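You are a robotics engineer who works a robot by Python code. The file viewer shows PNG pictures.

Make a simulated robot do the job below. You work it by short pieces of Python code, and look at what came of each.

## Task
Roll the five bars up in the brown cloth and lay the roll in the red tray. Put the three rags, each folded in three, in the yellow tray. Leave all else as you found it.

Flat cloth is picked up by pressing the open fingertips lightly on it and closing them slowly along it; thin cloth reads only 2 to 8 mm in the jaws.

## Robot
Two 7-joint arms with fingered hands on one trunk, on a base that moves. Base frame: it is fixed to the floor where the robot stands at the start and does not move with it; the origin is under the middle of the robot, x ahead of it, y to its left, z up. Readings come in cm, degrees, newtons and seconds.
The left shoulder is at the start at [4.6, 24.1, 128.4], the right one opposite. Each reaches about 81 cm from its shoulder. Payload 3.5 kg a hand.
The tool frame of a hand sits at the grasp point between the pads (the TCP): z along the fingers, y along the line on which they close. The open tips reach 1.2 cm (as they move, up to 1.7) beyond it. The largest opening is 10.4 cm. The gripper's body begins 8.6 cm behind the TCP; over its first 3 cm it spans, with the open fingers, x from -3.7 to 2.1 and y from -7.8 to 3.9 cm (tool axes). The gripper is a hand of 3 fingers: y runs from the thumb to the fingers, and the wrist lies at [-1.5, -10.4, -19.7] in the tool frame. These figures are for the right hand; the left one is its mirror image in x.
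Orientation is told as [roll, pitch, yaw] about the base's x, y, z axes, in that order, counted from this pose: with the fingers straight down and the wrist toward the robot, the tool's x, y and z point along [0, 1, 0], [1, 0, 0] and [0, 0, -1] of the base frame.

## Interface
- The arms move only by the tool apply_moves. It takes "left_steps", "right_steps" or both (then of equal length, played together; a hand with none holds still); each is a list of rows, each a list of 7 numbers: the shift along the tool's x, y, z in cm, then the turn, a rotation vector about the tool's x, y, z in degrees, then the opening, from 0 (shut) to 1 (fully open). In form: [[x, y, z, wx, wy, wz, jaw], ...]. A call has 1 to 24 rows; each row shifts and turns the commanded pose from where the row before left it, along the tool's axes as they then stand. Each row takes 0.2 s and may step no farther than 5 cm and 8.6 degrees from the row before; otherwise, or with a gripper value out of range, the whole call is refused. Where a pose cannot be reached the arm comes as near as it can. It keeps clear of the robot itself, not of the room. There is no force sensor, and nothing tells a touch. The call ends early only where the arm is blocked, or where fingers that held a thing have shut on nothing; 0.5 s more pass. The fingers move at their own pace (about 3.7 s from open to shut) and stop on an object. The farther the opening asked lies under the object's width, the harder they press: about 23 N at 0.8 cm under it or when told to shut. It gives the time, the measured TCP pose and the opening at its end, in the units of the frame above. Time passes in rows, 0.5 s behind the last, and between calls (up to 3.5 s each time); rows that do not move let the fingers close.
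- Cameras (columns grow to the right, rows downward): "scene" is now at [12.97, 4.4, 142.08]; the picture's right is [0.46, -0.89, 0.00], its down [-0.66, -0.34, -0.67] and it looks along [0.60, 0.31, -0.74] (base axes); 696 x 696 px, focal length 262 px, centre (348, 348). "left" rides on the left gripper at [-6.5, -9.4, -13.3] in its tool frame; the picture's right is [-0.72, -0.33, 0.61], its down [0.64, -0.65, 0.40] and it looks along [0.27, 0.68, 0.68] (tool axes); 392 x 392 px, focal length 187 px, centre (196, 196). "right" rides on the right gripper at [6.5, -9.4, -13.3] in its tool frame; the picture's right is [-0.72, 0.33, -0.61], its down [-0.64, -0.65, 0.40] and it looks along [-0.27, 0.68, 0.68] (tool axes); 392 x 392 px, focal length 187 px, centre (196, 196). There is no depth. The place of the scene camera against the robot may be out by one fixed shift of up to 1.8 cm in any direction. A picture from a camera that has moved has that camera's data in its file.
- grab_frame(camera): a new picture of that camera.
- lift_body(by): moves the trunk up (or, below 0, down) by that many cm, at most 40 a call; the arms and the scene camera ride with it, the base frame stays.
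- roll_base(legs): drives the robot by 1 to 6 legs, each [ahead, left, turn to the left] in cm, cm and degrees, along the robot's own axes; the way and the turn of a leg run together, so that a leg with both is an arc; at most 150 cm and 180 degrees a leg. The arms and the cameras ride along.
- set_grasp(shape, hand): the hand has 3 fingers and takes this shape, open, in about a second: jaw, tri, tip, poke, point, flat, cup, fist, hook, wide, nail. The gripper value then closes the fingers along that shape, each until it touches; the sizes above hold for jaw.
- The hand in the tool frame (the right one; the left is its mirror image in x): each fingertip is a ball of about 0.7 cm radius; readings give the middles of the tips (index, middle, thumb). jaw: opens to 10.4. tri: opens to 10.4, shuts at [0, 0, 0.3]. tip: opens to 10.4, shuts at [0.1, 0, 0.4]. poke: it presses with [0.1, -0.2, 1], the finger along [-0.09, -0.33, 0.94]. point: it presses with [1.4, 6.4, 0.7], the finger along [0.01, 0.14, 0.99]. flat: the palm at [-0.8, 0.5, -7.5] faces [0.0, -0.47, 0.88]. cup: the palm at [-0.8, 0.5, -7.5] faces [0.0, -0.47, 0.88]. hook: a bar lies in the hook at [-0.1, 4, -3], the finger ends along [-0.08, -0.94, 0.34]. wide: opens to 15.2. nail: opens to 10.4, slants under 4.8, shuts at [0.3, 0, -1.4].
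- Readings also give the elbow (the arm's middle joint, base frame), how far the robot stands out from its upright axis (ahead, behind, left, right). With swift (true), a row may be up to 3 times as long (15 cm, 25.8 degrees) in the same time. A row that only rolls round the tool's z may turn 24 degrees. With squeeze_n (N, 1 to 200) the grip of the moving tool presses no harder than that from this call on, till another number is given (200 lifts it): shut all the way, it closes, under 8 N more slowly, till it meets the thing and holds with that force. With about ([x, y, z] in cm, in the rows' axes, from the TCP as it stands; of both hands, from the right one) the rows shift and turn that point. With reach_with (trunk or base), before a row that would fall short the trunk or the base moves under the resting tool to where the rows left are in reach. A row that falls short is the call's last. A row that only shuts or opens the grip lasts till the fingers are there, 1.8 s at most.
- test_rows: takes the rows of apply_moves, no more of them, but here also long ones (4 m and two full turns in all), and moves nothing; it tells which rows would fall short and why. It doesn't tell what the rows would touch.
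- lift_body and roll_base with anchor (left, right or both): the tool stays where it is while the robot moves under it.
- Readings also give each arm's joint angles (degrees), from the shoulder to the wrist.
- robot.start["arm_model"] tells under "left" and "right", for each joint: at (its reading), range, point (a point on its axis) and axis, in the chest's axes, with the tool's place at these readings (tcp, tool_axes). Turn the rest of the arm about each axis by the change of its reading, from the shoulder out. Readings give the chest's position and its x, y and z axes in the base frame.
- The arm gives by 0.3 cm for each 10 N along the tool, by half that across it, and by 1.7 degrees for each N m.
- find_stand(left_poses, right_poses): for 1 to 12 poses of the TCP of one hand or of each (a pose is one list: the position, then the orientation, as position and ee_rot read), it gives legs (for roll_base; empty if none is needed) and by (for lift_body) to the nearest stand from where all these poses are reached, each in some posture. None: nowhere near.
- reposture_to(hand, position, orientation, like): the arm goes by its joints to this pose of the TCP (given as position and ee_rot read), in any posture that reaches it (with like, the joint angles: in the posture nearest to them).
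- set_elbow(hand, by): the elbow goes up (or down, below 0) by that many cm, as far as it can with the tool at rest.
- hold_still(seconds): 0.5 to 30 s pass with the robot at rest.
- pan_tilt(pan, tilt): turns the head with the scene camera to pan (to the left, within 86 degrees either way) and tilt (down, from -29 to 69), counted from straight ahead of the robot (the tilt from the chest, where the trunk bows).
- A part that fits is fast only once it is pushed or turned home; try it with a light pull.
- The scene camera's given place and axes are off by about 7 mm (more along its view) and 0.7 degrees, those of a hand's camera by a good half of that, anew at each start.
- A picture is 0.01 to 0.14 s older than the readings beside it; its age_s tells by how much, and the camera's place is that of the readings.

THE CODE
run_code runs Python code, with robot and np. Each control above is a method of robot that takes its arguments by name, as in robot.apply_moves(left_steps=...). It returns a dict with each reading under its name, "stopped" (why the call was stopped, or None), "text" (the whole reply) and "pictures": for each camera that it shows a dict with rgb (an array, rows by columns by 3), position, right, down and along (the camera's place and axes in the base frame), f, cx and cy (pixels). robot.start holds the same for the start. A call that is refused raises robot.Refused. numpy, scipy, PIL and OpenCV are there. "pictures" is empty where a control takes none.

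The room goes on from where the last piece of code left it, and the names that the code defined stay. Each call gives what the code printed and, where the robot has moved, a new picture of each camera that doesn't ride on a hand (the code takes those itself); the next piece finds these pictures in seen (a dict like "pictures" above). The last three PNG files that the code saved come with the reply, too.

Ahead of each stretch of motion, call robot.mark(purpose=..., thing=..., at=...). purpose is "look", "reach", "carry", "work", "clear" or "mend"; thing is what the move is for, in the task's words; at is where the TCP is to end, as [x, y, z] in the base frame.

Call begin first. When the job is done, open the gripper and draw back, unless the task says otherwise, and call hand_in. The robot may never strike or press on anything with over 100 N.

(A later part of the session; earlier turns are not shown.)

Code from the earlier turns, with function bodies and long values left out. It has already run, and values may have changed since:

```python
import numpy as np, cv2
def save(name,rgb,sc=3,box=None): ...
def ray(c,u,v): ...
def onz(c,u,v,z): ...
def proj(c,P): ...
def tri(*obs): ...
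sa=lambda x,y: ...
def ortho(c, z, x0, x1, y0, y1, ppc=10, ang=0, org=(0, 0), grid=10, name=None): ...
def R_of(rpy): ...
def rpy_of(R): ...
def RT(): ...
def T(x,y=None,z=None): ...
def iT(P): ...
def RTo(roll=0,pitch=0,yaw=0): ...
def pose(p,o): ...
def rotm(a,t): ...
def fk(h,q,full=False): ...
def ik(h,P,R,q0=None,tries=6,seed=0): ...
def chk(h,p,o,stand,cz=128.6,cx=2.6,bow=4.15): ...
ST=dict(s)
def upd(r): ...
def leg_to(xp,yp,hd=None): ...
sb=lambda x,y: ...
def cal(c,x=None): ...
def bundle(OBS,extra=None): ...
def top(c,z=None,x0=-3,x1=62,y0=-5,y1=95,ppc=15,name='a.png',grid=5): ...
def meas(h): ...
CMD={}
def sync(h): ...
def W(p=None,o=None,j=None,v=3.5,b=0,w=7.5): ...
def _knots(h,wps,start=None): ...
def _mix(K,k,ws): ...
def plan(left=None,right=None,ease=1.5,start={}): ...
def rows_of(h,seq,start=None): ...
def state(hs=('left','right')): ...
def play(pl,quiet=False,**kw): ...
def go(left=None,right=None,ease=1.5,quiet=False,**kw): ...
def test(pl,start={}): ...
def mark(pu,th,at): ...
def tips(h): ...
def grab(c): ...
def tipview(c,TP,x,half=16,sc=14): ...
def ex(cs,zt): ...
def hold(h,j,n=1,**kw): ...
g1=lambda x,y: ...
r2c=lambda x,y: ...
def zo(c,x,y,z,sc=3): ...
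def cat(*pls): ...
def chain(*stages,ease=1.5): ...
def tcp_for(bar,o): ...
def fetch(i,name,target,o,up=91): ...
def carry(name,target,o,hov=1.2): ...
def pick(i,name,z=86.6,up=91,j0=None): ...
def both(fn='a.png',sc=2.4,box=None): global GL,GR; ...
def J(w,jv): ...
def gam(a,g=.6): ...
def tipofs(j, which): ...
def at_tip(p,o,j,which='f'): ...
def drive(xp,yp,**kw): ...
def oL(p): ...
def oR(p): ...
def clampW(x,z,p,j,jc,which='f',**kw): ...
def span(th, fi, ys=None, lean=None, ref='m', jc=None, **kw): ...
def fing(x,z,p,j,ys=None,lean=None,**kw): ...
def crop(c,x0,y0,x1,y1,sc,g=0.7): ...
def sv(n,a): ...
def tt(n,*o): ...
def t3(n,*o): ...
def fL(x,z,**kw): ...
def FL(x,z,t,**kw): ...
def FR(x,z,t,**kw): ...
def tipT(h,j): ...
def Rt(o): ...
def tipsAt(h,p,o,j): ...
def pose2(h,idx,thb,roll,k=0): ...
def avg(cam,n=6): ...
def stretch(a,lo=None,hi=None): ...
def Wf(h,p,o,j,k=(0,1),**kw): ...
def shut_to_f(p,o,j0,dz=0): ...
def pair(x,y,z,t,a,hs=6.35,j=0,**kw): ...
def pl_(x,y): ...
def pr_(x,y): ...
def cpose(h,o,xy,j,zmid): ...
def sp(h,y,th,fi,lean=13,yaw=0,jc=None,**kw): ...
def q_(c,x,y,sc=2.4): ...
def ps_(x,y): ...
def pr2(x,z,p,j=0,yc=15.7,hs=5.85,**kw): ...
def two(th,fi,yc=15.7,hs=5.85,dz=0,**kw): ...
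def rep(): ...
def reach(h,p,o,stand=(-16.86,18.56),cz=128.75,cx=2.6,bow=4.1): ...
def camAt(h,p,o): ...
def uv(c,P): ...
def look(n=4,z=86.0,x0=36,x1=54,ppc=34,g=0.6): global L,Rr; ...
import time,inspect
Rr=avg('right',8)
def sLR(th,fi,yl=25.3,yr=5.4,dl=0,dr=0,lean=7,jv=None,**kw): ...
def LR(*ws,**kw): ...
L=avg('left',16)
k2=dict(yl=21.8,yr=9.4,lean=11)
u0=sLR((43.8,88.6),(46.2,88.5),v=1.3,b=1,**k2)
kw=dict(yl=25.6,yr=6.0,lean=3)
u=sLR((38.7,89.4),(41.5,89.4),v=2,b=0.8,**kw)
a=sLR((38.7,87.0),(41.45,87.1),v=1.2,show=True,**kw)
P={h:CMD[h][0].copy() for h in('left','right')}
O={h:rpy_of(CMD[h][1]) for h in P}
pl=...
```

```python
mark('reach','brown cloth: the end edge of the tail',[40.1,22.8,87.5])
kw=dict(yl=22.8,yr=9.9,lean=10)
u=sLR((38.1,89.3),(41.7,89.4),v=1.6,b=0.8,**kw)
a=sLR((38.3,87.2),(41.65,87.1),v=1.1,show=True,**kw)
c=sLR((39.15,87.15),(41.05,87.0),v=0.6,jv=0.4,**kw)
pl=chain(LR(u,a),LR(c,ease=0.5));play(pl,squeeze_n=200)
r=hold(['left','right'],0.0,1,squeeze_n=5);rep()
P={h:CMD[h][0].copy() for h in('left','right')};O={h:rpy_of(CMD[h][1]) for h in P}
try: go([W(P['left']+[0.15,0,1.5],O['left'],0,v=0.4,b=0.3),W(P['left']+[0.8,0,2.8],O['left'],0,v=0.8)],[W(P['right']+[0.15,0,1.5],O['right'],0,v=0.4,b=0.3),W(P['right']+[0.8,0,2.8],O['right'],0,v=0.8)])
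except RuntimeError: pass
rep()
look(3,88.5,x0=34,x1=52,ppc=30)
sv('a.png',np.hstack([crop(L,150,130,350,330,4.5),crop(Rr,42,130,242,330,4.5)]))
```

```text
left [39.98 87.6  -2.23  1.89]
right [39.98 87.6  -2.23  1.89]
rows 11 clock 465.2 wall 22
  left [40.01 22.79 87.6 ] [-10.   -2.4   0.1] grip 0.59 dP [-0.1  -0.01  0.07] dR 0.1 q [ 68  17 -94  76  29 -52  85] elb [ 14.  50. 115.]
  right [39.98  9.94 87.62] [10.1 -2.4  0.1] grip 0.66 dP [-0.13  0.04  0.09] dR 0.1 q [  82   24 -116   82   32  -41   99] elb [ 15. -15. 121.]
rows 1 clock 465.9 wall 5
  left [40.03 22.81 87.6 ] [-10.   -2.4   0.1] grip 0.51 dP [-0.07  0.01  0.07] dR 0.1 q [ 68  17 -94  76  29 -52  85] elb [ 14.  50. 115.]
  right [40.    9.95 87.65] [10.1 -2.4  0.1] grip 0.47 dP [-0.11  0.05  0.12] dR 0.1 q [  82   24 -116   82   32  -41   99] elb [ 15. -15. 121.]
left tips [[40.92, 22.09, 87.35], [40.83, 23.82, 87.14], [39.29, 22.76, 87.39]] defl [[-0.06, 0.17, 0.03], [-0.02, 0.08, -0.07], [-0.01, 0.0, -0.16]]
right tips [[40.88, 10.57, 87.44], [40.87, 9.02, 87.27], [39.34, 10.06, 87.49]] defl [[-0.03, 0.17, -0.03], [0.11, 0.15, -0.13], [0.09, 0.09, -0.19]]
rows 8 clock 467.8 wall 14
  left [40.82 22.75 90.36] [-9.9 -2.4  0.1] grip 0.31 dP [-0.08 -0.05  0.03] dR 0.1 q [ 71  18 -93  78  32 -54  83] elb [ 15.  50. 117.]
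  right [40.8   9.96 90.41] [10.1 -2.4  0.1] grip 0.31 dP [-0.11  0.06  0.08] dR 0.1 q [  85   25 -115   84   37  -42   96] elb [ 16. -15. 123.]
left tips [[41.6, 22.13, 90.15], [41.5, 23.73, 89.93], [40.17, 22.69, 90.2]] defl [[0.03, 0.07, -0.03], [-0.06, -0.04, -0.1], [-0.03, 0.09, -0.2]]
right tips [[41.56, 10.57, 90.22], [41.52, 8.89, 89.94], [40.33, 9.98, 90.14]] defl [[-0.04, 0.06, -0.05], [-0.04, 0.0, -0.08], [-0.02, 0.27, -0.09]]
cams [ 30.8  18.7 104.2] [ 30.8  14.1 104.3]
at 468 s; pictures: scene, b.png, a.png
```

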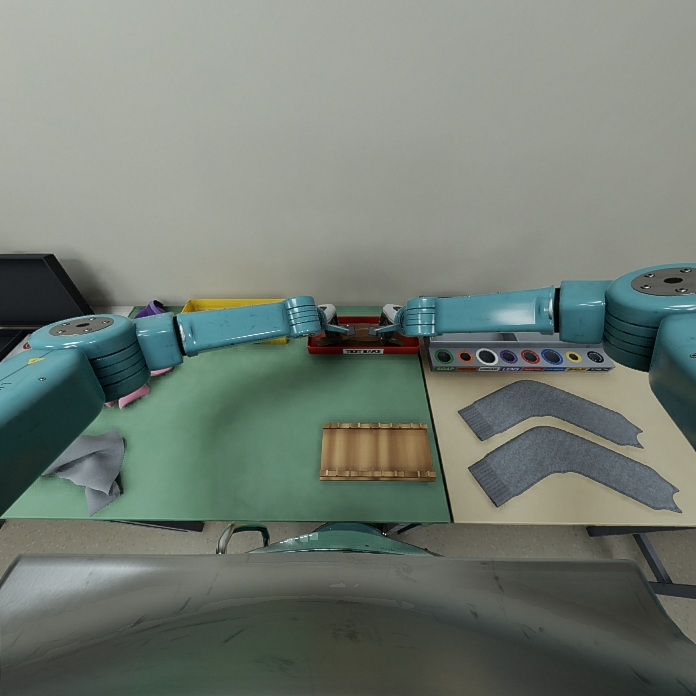

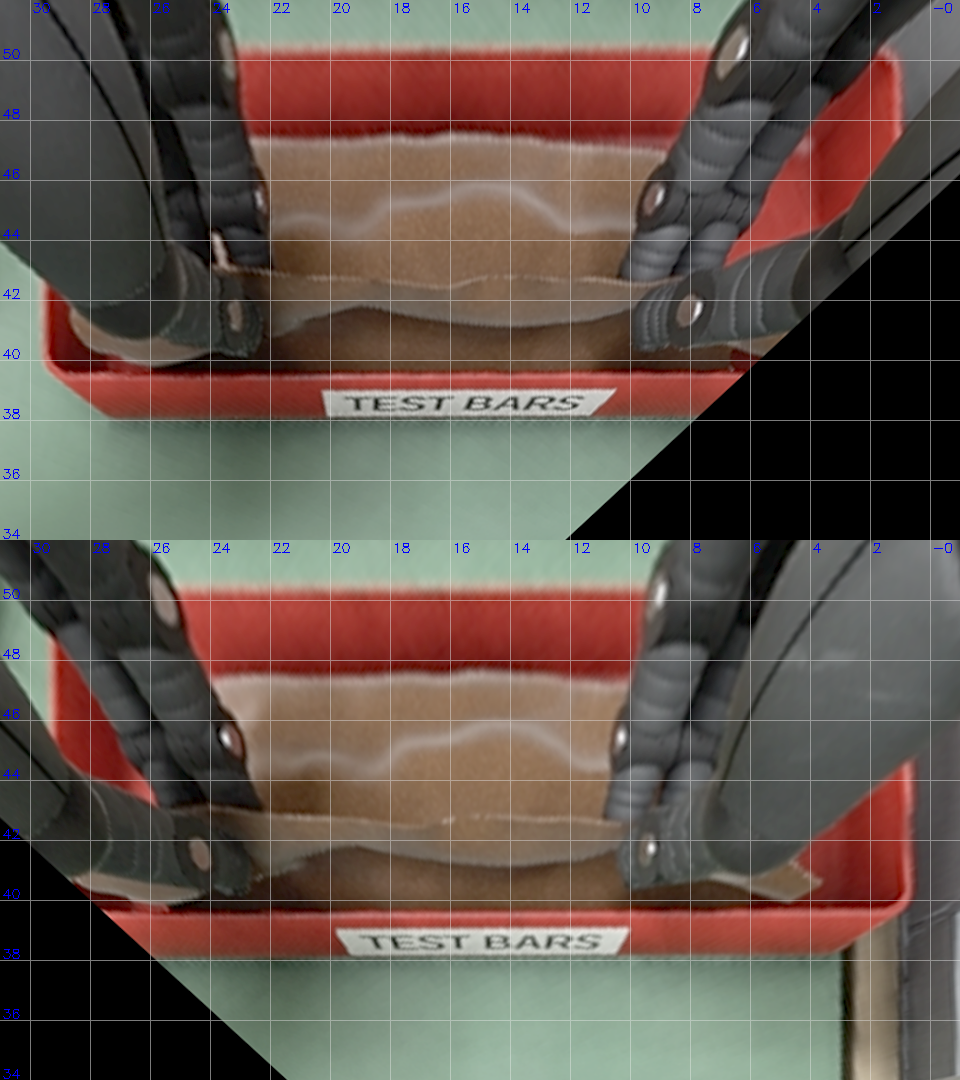

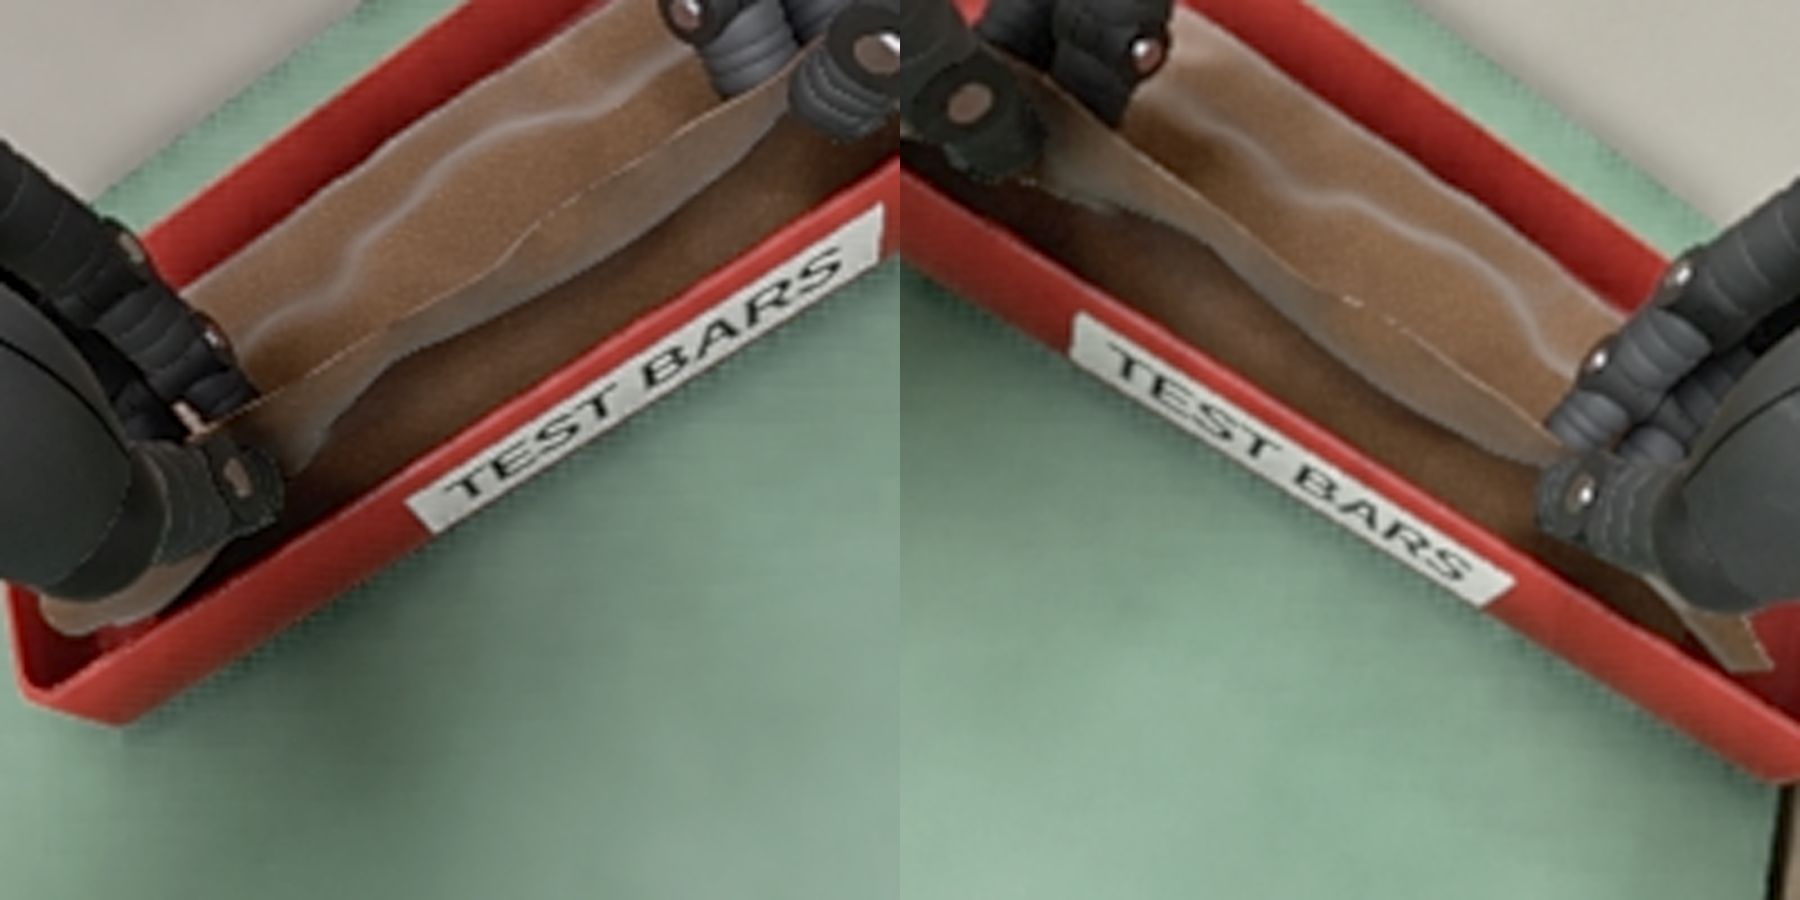

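```python
mark('work','brown cloth: wrap the tail forward over the roll',[49.3,22.8,89])
def wp(x,z,p,**k): return (W([x,22.85,z],[-10,p,0],0,**k),W([x-0.1,9.85,z],[10,p,0],0,**k))
pl=chain(LR(wp(42.2,93.2,0,v=1.2,b=1.2),wp(45.6,93.0,0,v=1.2,b=1.5),wp(48.6,90.0,-3,v=1.2)));test(pl)
try: play(pl,squeeze_n=7)
except RuntimeError: pass
rep()
look(4,86.8,x0=38,x1=54,ppc=34)
sv('a.png',np.hstack([crop(L,130,130,392,360,3.5),crop(Rr,0,130,262,360,3.5)]))
```

```text
11 rows: every row is in reach
left fingertips at the last pose, as now bent (base frame): [[96.3, 36.7, 89.9], [95.8, 38.3, 89.6], [94.8, 36.9, 89.8]]
right fingertips at the last pose, as now bent (base frame): [[99.7, 25.5, 89.9], [100.2, 24.0, 89.6], [98.7, 24.6, 89.9]]
rows 11 clock 470.4 wall 19
  left [48.53 22.84 90.11] [-10.   -3.   -0.1] grip 0.04 dP [-0.07 -0.01  0.11] dR 0.1 q [ 72   6 -91  46  45 -40  64] elb [ 16.  44. 117.]
  right [48.4   9.91 90.1 ] [10.2 -3.   0.2] grip 0.39 dP [-0.1   0.06  0.1 ] dR 0.3 q [  83   14 -115   56   57  -30   75] elb [ 17.  -9. 122.]
left tips [[49.26, 22.24, 89.88], [49.08, 23.73, 89.61], [47.96, 22.81, 89.84]] defl [[0.05, 0.02, -0.01], [-0.13, -0.18, -0.02], [0.01, 0.17, -0.1]]
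right tips [[49.07, 10.6, 89.95], [49.03, 8.85, 89.74], [47.93, 9.93, 89.83]] defl [[0.05, -0.03, -0.07], [-0.01, -0.09, -0.18], [-0.02, 0.27, -0.09]]
cams [ 38.3  18.8 103.8] [ 38.2  14.  103.9]
at 471 s; pictures: scene, b.png, a.png
```

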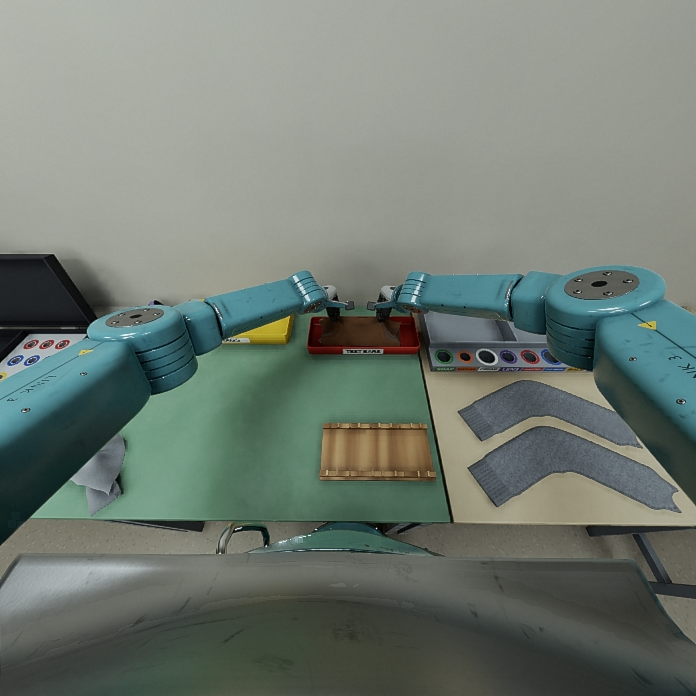

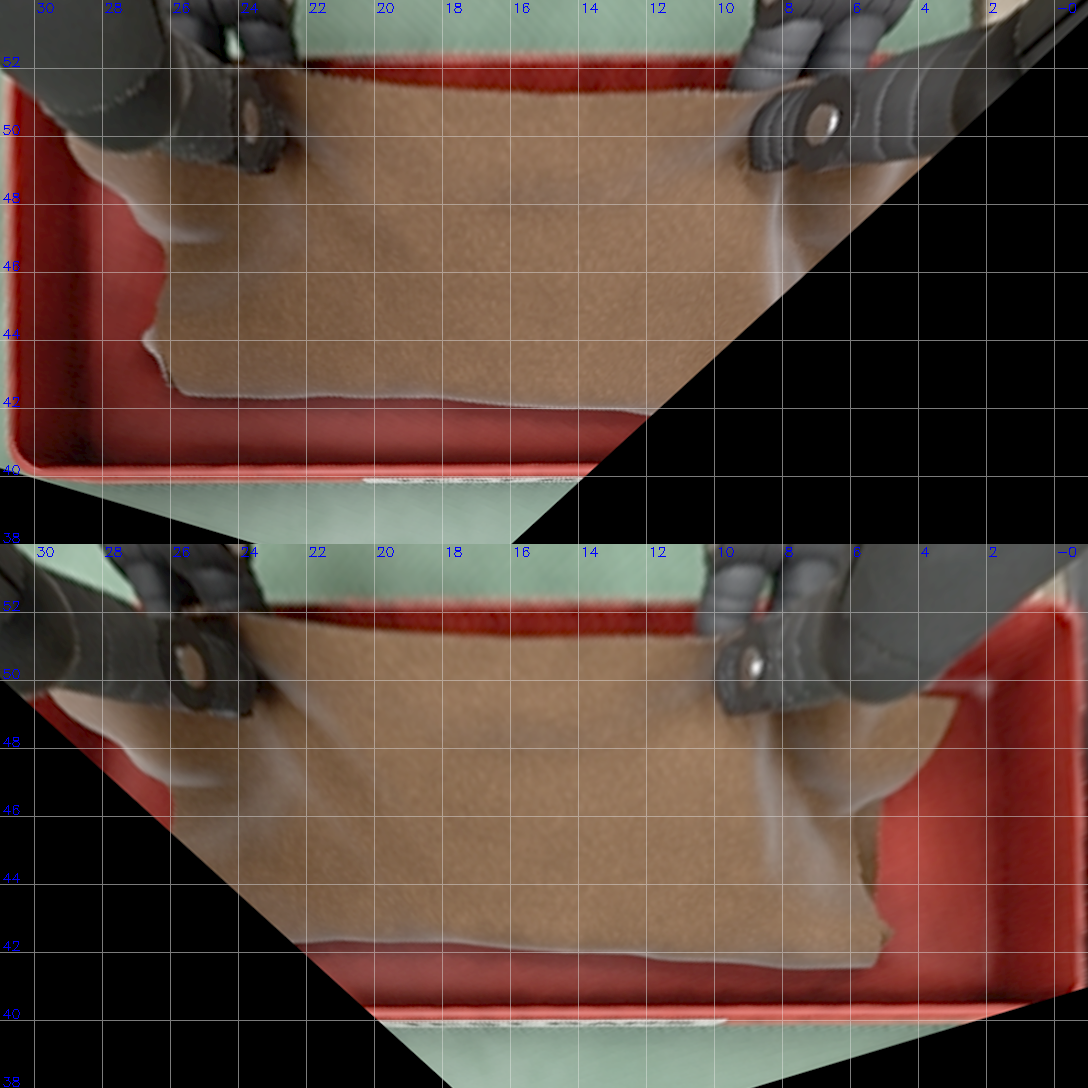

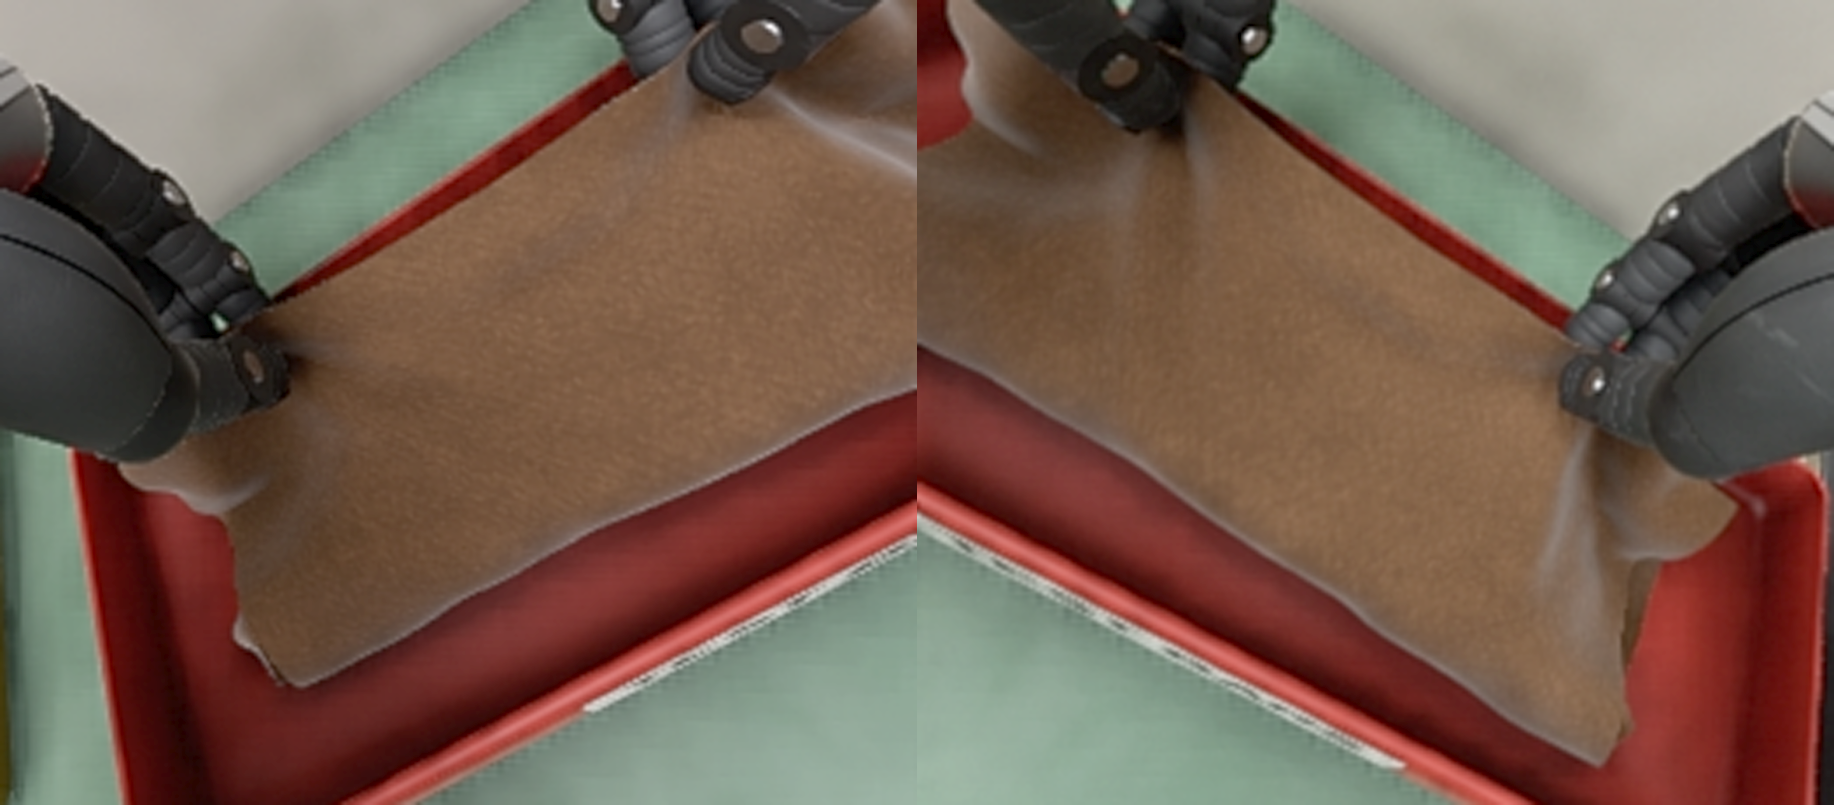

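```python
pl=chain(LR(wp(49.9,88.7,-6,v=0.8,b=0.5),wp(50.15,87.6,-8,v=0.6)));test(pl)
try: play(pl)
except RuntimeError: pass
rep()
look(3,86.3,x0=38,x1=54,ppc=34)
```

```text
6 rows: every row is in reach
left fingertips at the last pose, as now bent (base frame): [[97.9, 37.2, 87.5], [97.2, 38.7, 87.3], [96.4, 37.4, 87.4]]
right fingertips at the last pose, as now bent (base frame): [[101.1, 26.0, 87.6], [101.6, 24.4, 87.4], [100.2, 25.1, 87.4]]
rows 6 clock 472.6 wall 16
  left [50.08 22.79 87.95] [-9.9 -8.4 -0. ] grip 0.08 dP [-0.07 -0.06  0.35] dR 0.4 q [ 69   1 -91  37  37 -32  67] elb [ 15.  41. 116.]
  right [49.94  9.96 87.85] [10.1 -8.4  0.2] grip 0.39 dP [-0.11  0.11  0.25] dR 0.5 q [  78   12 -114   48   44  -25   82] elb [ 16.  -8. 119.]
left tips [[50.83, 22.18, 87.79], [50.51, 23.76, 87.58], [49.54, 22.76, 87.63]] defl [[0.05, 0.02, -0.01], [-0.07, -0.33, -0.12], [0.01, 0.17, -0.1]]
right tips [[50.63, 10.66, 87.76], [50.49, 8.94, 87.55], [49.5, 9.98, 87.53]] defl [[0.05, -0.03, -0.07], [0.03, -0.2, -0.19], [-0.02, 0.27, -0.09]]
cams [ 38.6  18.7 100.6] [ 38.6  14.1 100.6]
at 473 s; pictures: scene, b.png
```

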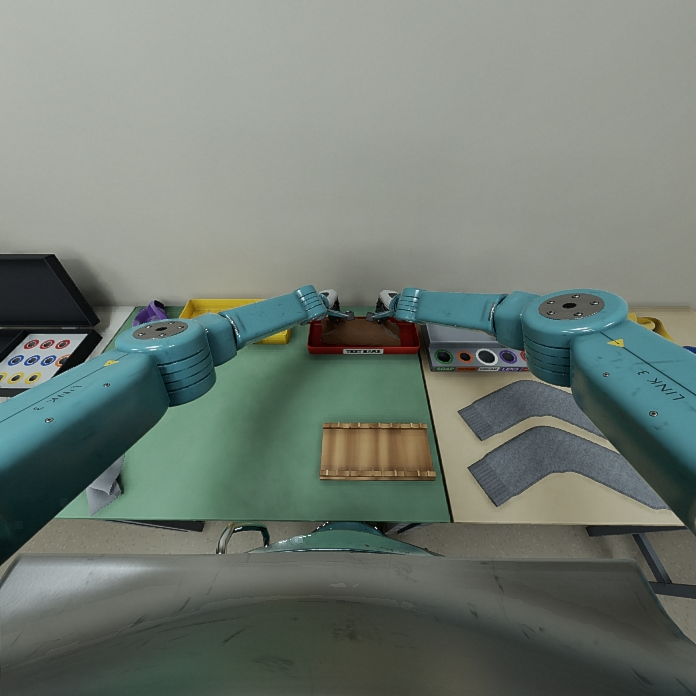

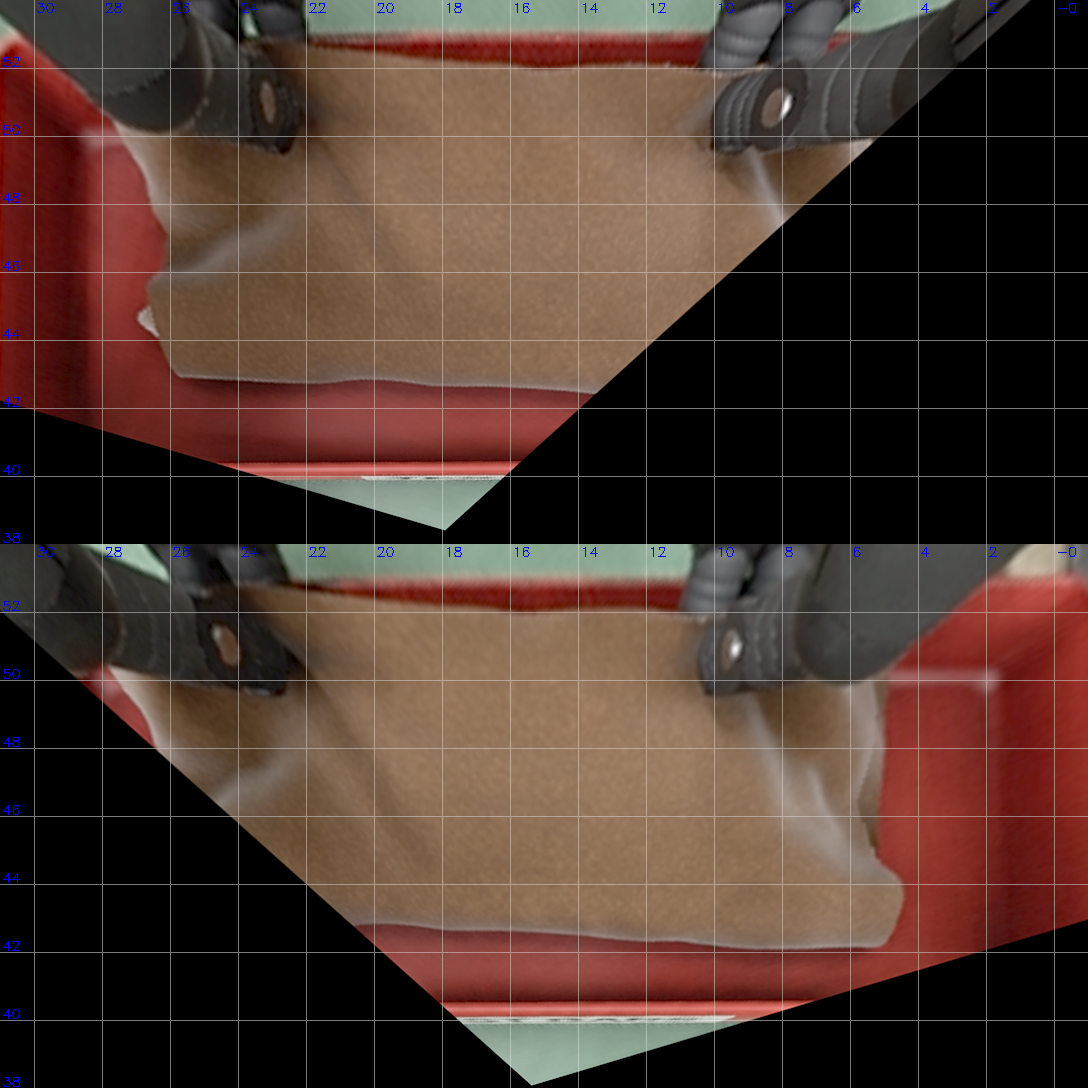

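```python
mark('clear','brown cloth',[48.5,22.8,91.5])
def wq(x,z,p,j,**k): return (W([x,22.85,z],[-10,p,0],j,**k),W([x-0.1,9.85,z],[10,p,0],j,**k))
o=wq(49.75,87.9,-8,1.0,v=1);o[0]['jv']=o[1]['jv']=0.6
pl=chain(LR(o,ease=0.5),LR(wq(49.7,90.0,-8,1.3,v=1.2,b=0.6),wq(49.2,91.0,-8,1.3,v=1.2)))
play(pl,squeeze_n=200);rep()
look(5,86.2,x0=38,x1=54,ppc=34)
sv('a.png',np.hstack([crop(L,130,130,392,360,3.5),crop(Rr,0,130,262,360,3.5)]))
```

```text
rows 8 clock 474.5 wall 10
  left [49.12 22.83 91.12] [-9.9 -8.1 -0.1] grip 1.21 dP [-0.08 -0.02  0.12] dR 0.2 q [ 73   8 -93  52  36 -40  73] elb [ 16.  45. 118.]
  right [49.04  9.88 91.15] [10.  -8.4  0.2] grip 1.29 dP [-0.06  0.03  0.15] dR 0.4 q [  83   16 -115   60   42  -31   87] elb [ 17. -10. 122.]
left tips [[50.4, 22.14, 91.07], [50.59, 23.84, 90.75], [47.8, 22.78, 90.65]] defl [[-0.03, -0.09, -0.04], [0.0, 0.05, 0.01], [0.0, 0.03, -0.06]]
right tips [[50.37, 10.58, 91.12], [50.59, 8.88, 90.79], [47.71, 9.85, 90.71]] defl [[0.04, -0.03, -0.04], [0.0, 0.13, 0.02], [-0.07, 0.02, -0.11]]
cams [ 37.7  18.8 103.8] [ 37.7  14.  103.9]
at 475 s; pictures: scene, b.png, a.png
```

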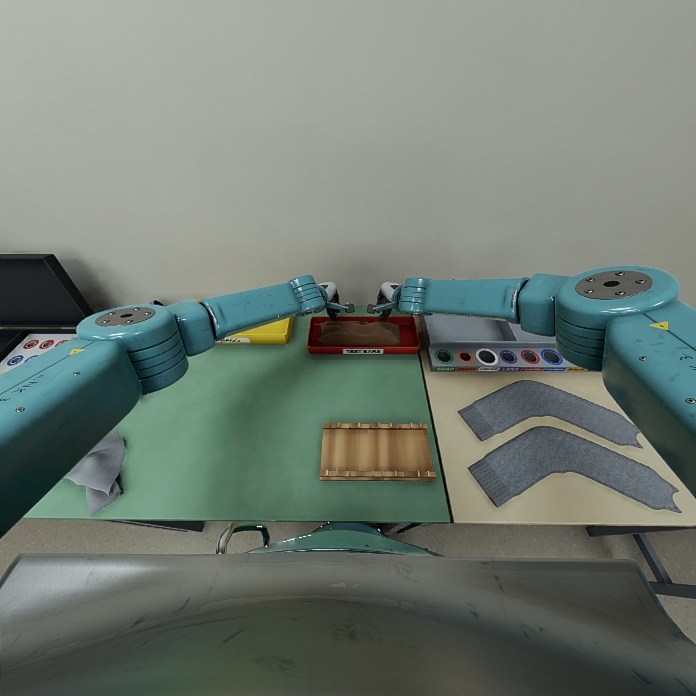

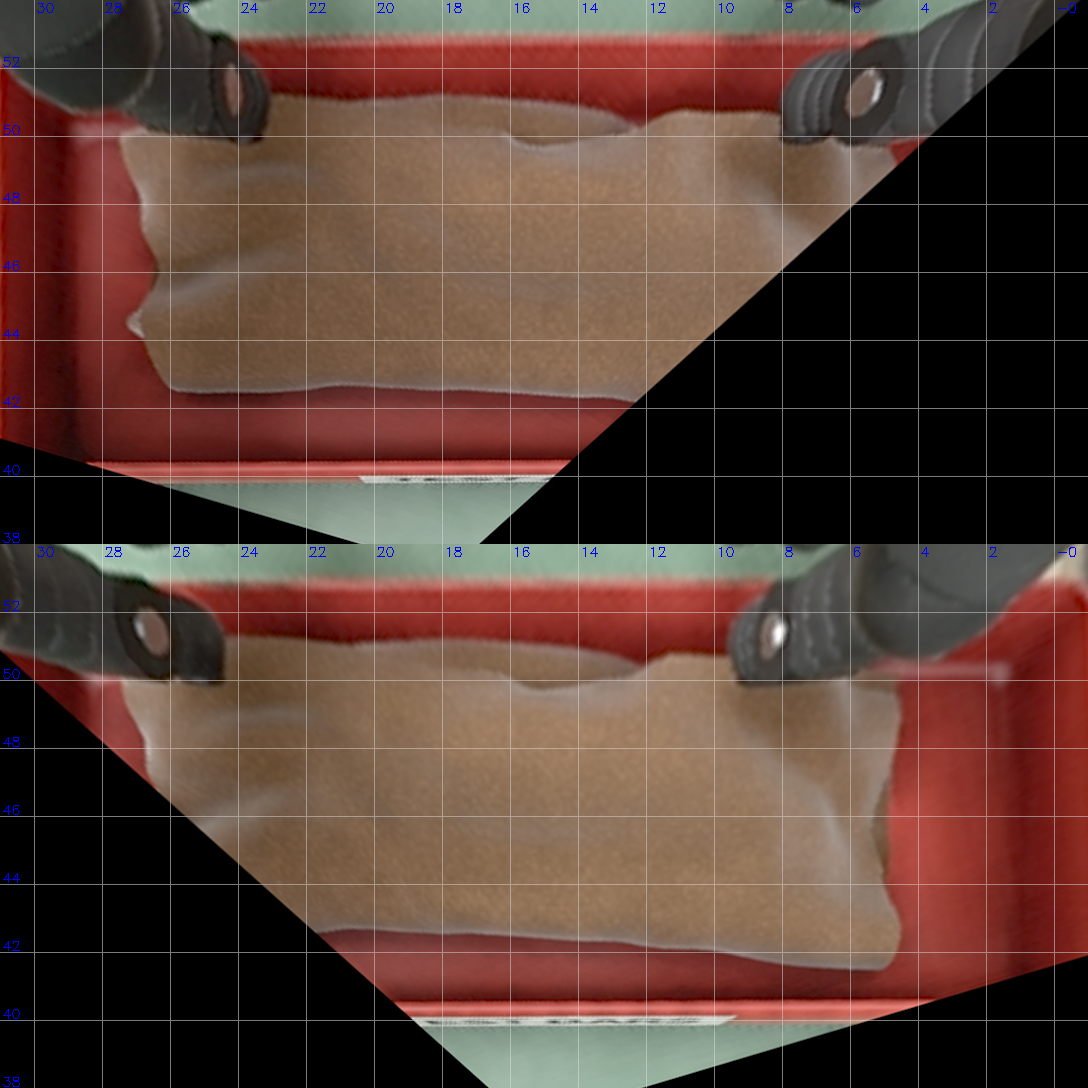

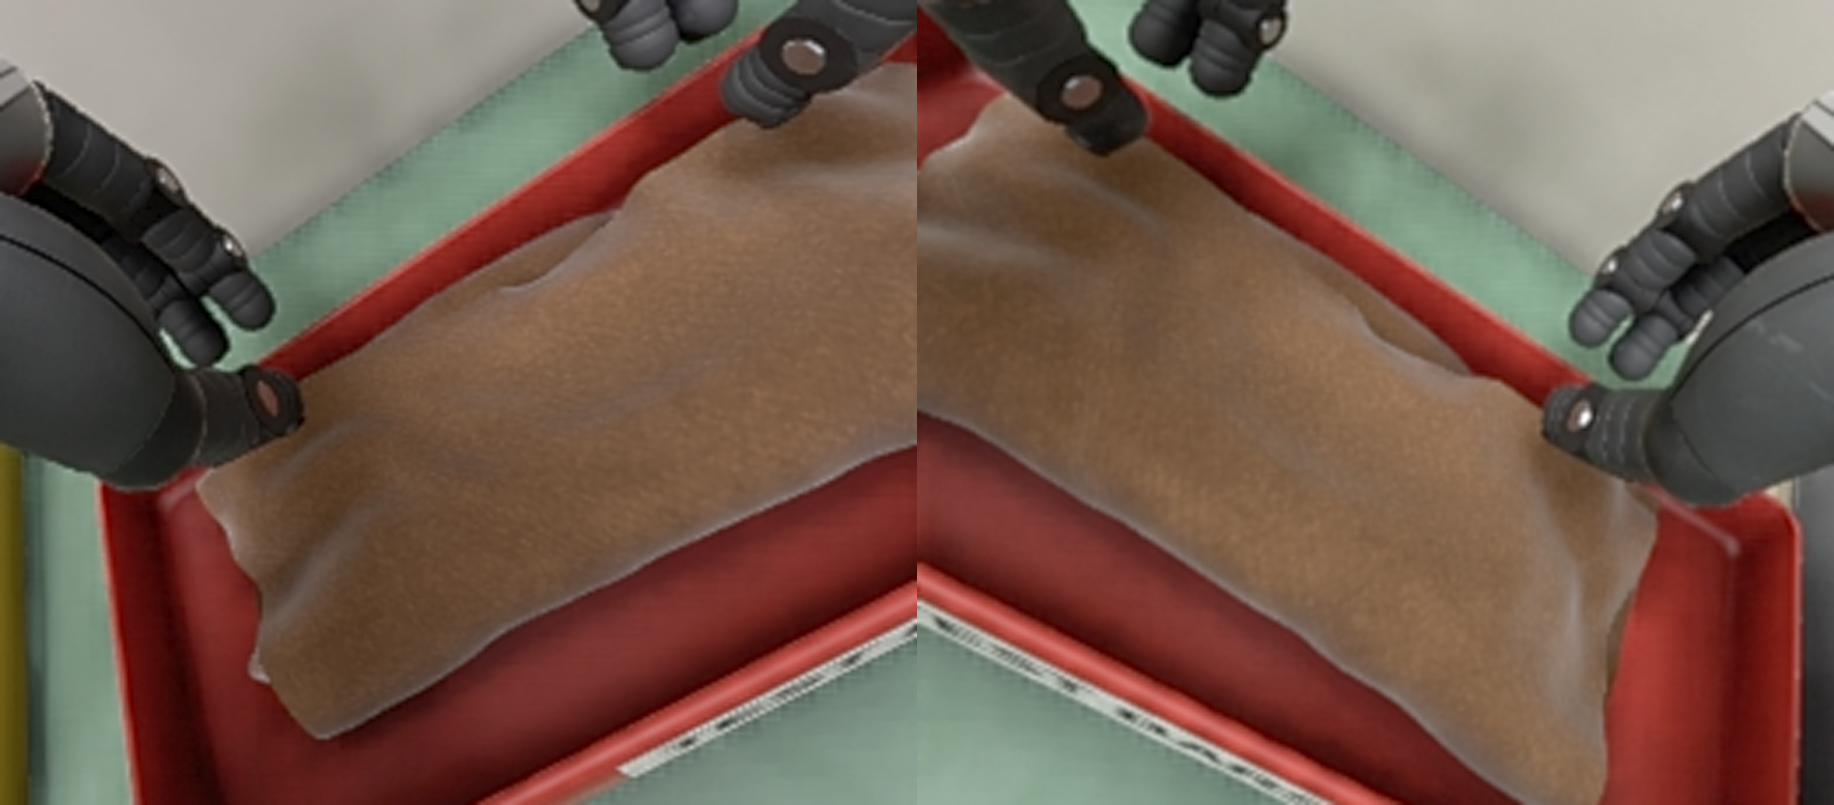

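```python
mark('work','brown cloth: tuck the outer edge down the front of the roll',[50.6,21.5,86])
for h in('left','right'):
    r=upd(robot.set_grasp(shape='poke',hand=h));print(h,ST[h+'_fingertips'],ST[h+'_grip_width'])
print(r['text'][:700])
both('a.png')
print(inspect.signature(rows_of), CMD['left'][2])
print(rows_of('left',[(CMD['left'][0],CMD['left'][1],10.4)]),rows_of('left',[(CMD['left'][0],CMD['left'][1],1.3)]))
```

```text
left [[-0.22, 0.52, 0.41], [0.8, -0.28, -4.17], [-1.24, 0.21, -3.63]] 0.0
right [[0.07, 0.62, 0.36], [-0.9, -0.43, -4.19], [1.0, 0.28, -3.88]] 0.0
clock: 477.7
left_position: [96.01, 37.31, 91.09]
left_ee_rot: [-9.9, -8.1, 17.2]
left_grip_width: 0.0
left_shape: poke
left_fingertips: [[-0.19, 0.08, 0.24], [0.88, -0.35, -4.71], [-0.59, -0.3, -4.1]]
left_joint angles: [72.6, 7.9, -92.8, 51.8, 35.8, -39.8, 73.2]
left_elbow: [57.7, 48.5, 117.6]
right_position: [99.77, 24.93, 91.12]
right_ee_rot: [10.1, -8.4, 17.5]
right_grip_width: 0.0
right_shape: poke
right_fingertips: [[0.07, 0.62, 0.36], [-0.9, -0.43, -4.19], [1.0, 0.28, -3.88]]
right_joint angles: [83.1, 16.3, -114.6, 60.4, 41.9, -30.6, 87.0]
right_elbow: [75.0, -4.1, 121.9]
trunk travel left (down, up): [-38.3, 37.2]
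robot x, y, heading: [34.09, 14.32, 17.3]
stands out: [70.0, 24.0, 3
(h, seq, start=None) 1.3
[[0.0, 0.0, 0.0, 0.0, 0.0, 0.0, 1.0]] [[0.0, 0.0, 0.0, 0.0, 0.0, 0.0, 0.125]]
at 478 s; pictures: scene, a.png
```

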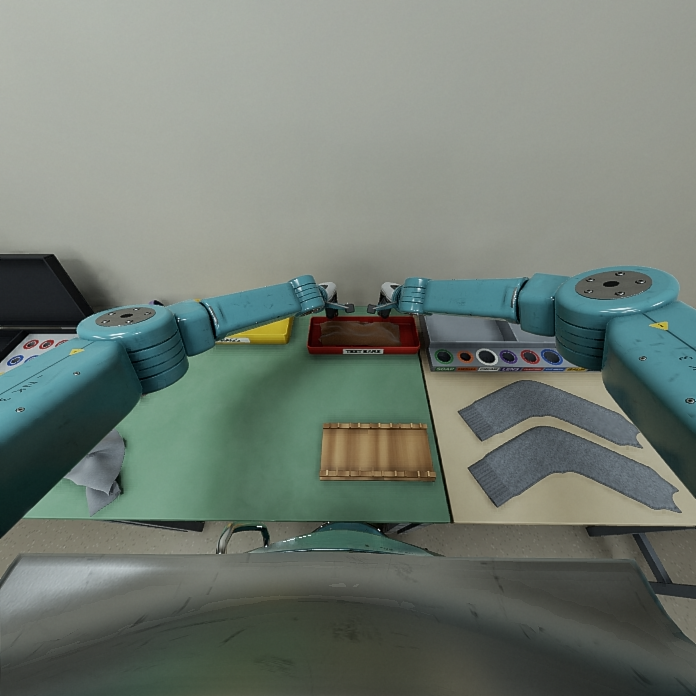

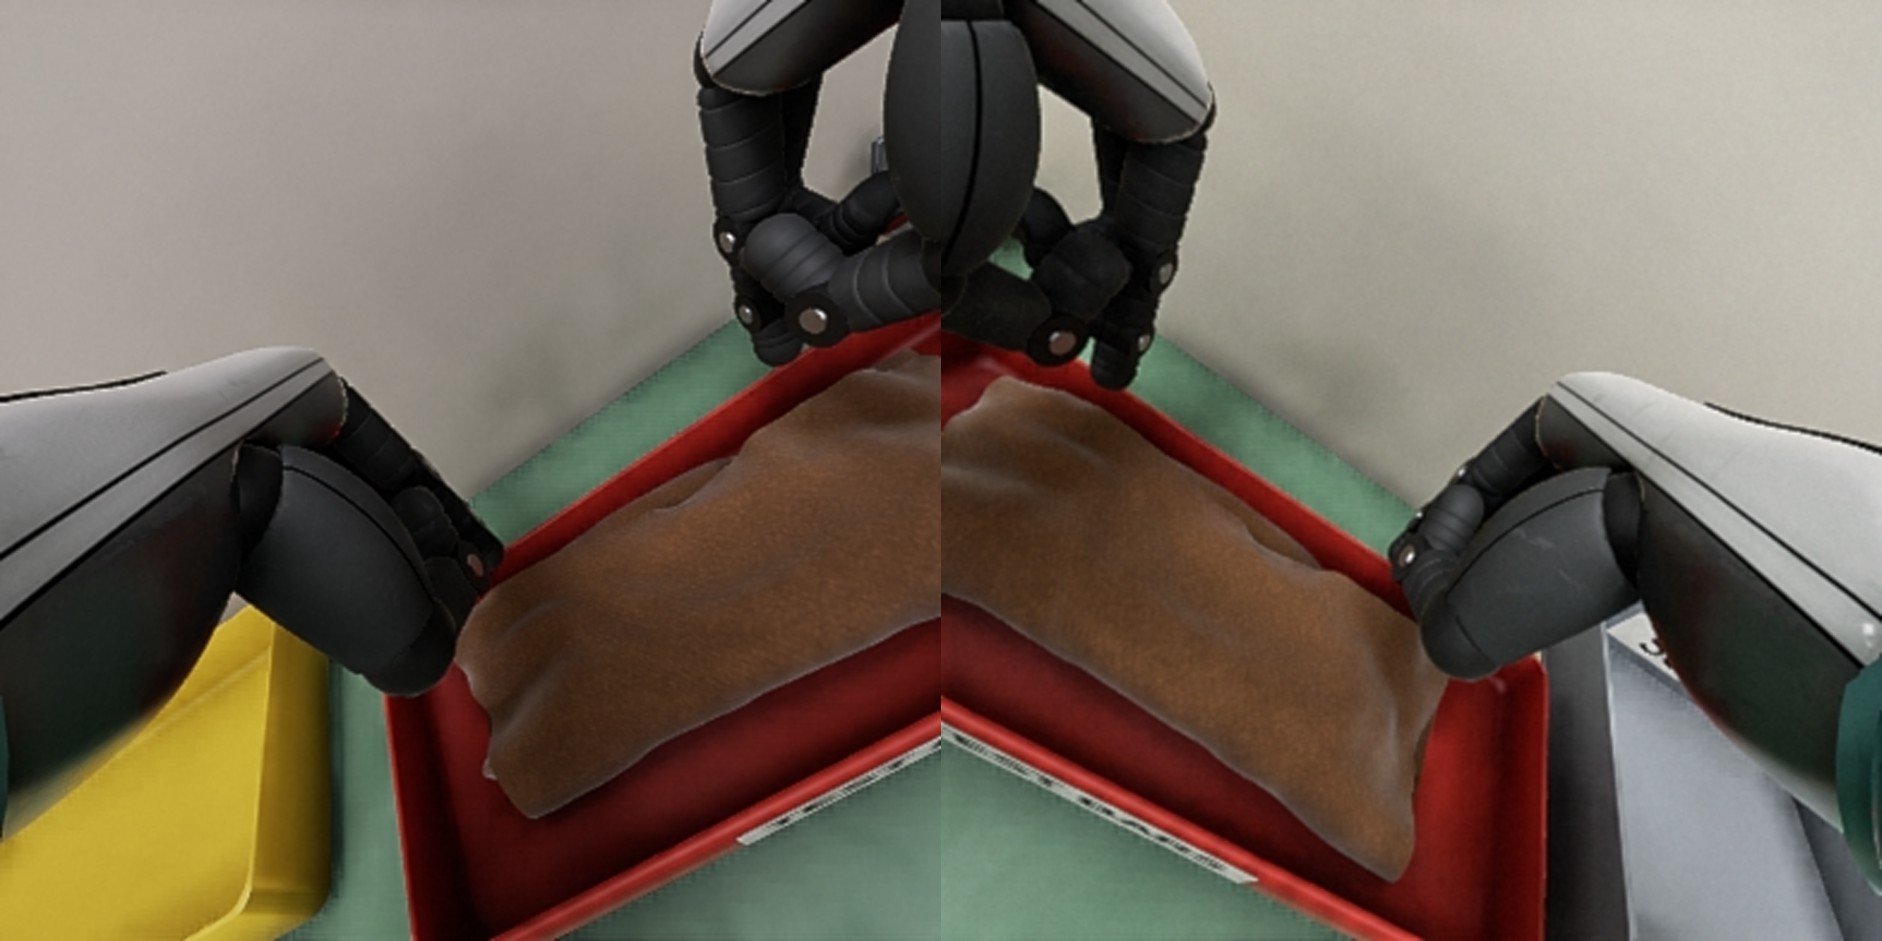

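```python
for h in CMD: CMD[h][2]=10.4
def pk(h,x,y,z,p=-14,lean=11,**k):
    o=[-lean if h=='left' else lean,p,0];t=np.array([-0.17 if h=='left' else 0.15,0.05,0.27])
    return W(np.array([x,y,z])-Rt(o)@t,o,10.4,**k)
def pk2(xl,xr,z,yl=21.6,yr=9.4,**k): return pk('left',xl,yl,z,**k),pk('right',xr,yr,z,**k)
pl=chain(LR(pk2(50.55,50.5,88.3,v=1.3,b=0.5),pk2(50.58,50.5,86.2,v=0.6,b=0.2),pk2(50.3,50.15,85.65,v=0.4)));test(pl)
play(pl);print(tips('left')[0],tips('right')[0])
look(4,86.0,x0=38,x1=54,ppc=34)
```

```text
9 rows: every row is in reach
left fingertips at the last pose, as now bent (base frame): [[97.5, 36.4, 85.7], [95.4, 37.9, 90.1], [96.0, 36.4, 89.9]]
right fingertips at the last pose, as now bent (base frame): [[101.4, 25.0, 85.8], [100.0, 22.5, 89.8], [100.0, 24.6, 89.9]]
rows 9 clock 480.1 wall 9
  left [50.18 21.76 85.99] [-10.8 -14.    0.1] grip 0.0 dP [-0.01 -0.06  0.13] dR 0.2 q [ 65  -1 -92  34  21 -27  81] elb [ 14.  40. 114.]
  right [49.94  9.28 86.  ] [ 11.  -13.9   0.1] grip 0.0 dP [-0.11  0.08  0.13] dR 0.1 q [  72   14 -108   49   21  -24   97] elb [ 15.  -9. 117.]
[50.48010698 21.52503891 85.82768592] [50.07901883  9.50148001 85.72247162]
cams [37.5 17.9 97.5] [37.4 13.2 97.6]
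at 480 s; pictures: scene, b.png
```

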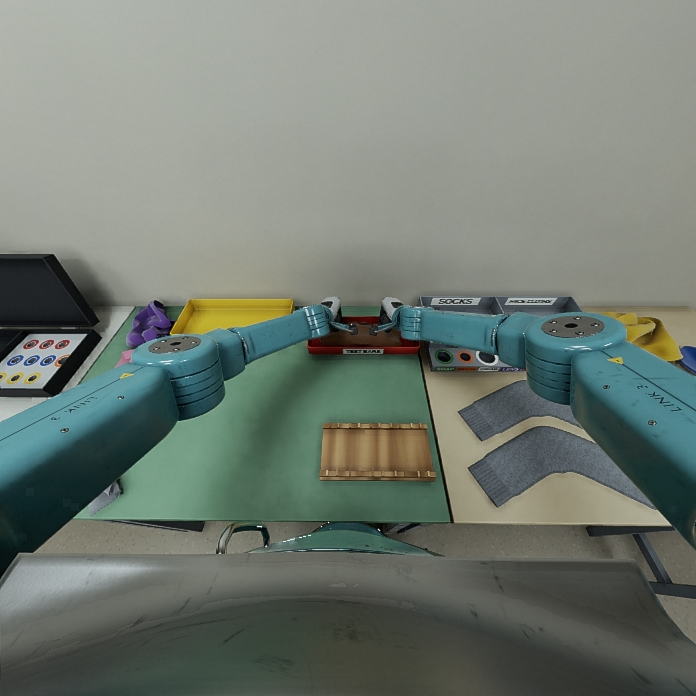

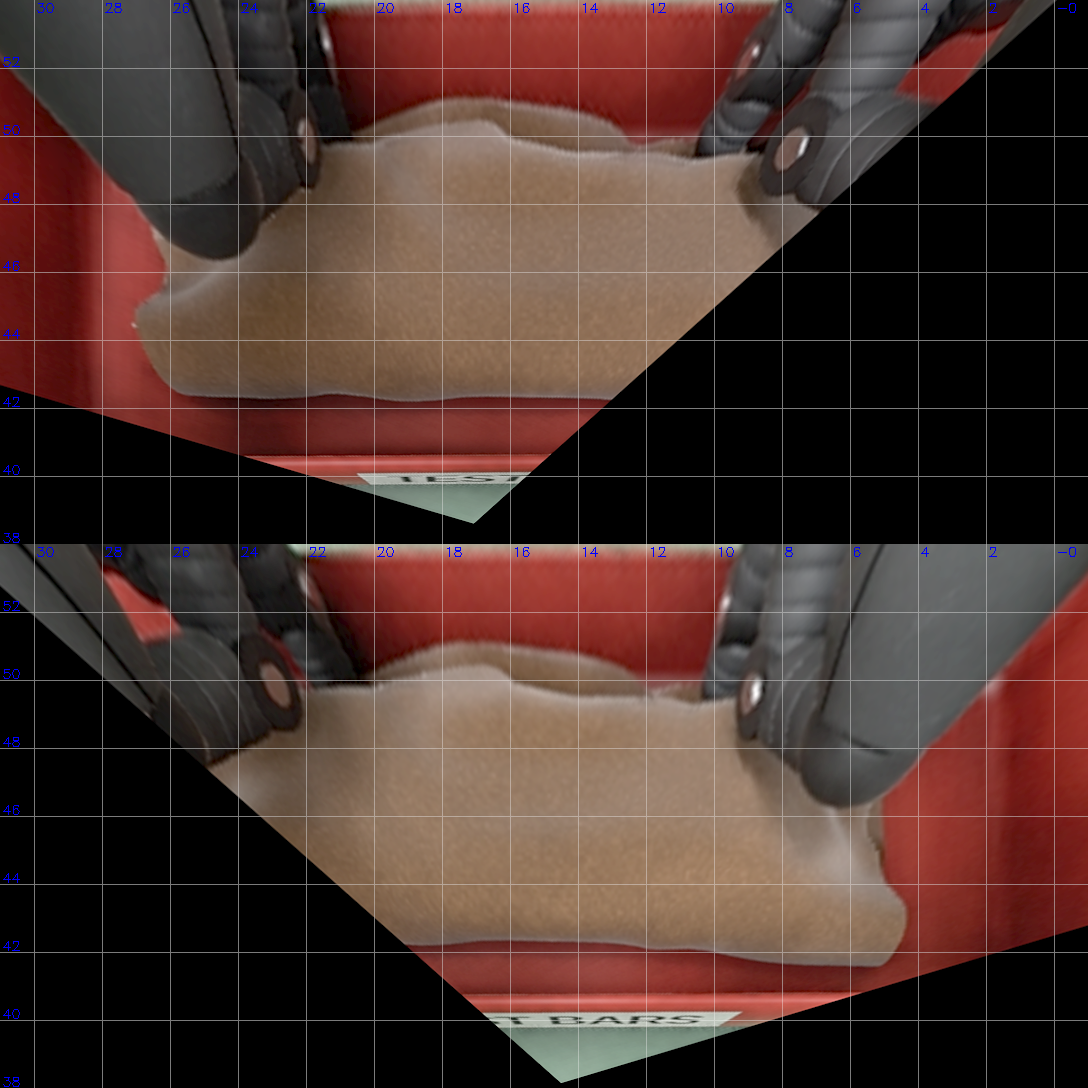

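```python
pl=chain(LR(pk2(48.95,48.85,85.5,v=0.35)))
play(pl);print(tips('left')[0],tips('right')[0])
look(4,86.0,x0=38,x1=54,ppc=34)
```

```text
rows 6 clock 481.8 wall 16
  left [48.9  21.75 86.  ] [-10.9 -14.1   0.1] grip 0.0 dP [ 0.06 -0.07  0.29] dR 0.2 q [ 64   3 -91  43  16 -32  85] elb [ 14.  43. 114.]
  right [48.76  9.21 86.03] [ 11.1 -14.1  -0.1] grip 0.0 dP [0.02 0.   0.31] dR 0.2 q [  71   17 -106   55   17  -28   99] elb [ 15. -10. 116.]
[49.23182827 21.46676751 85.75130906] [49.04965847  9.45681602 85.7954848 ]
cams [36.2 17.9 97.5] [36.2 13.2 97.6]
at 482 s; pictures: scene, b.png
```

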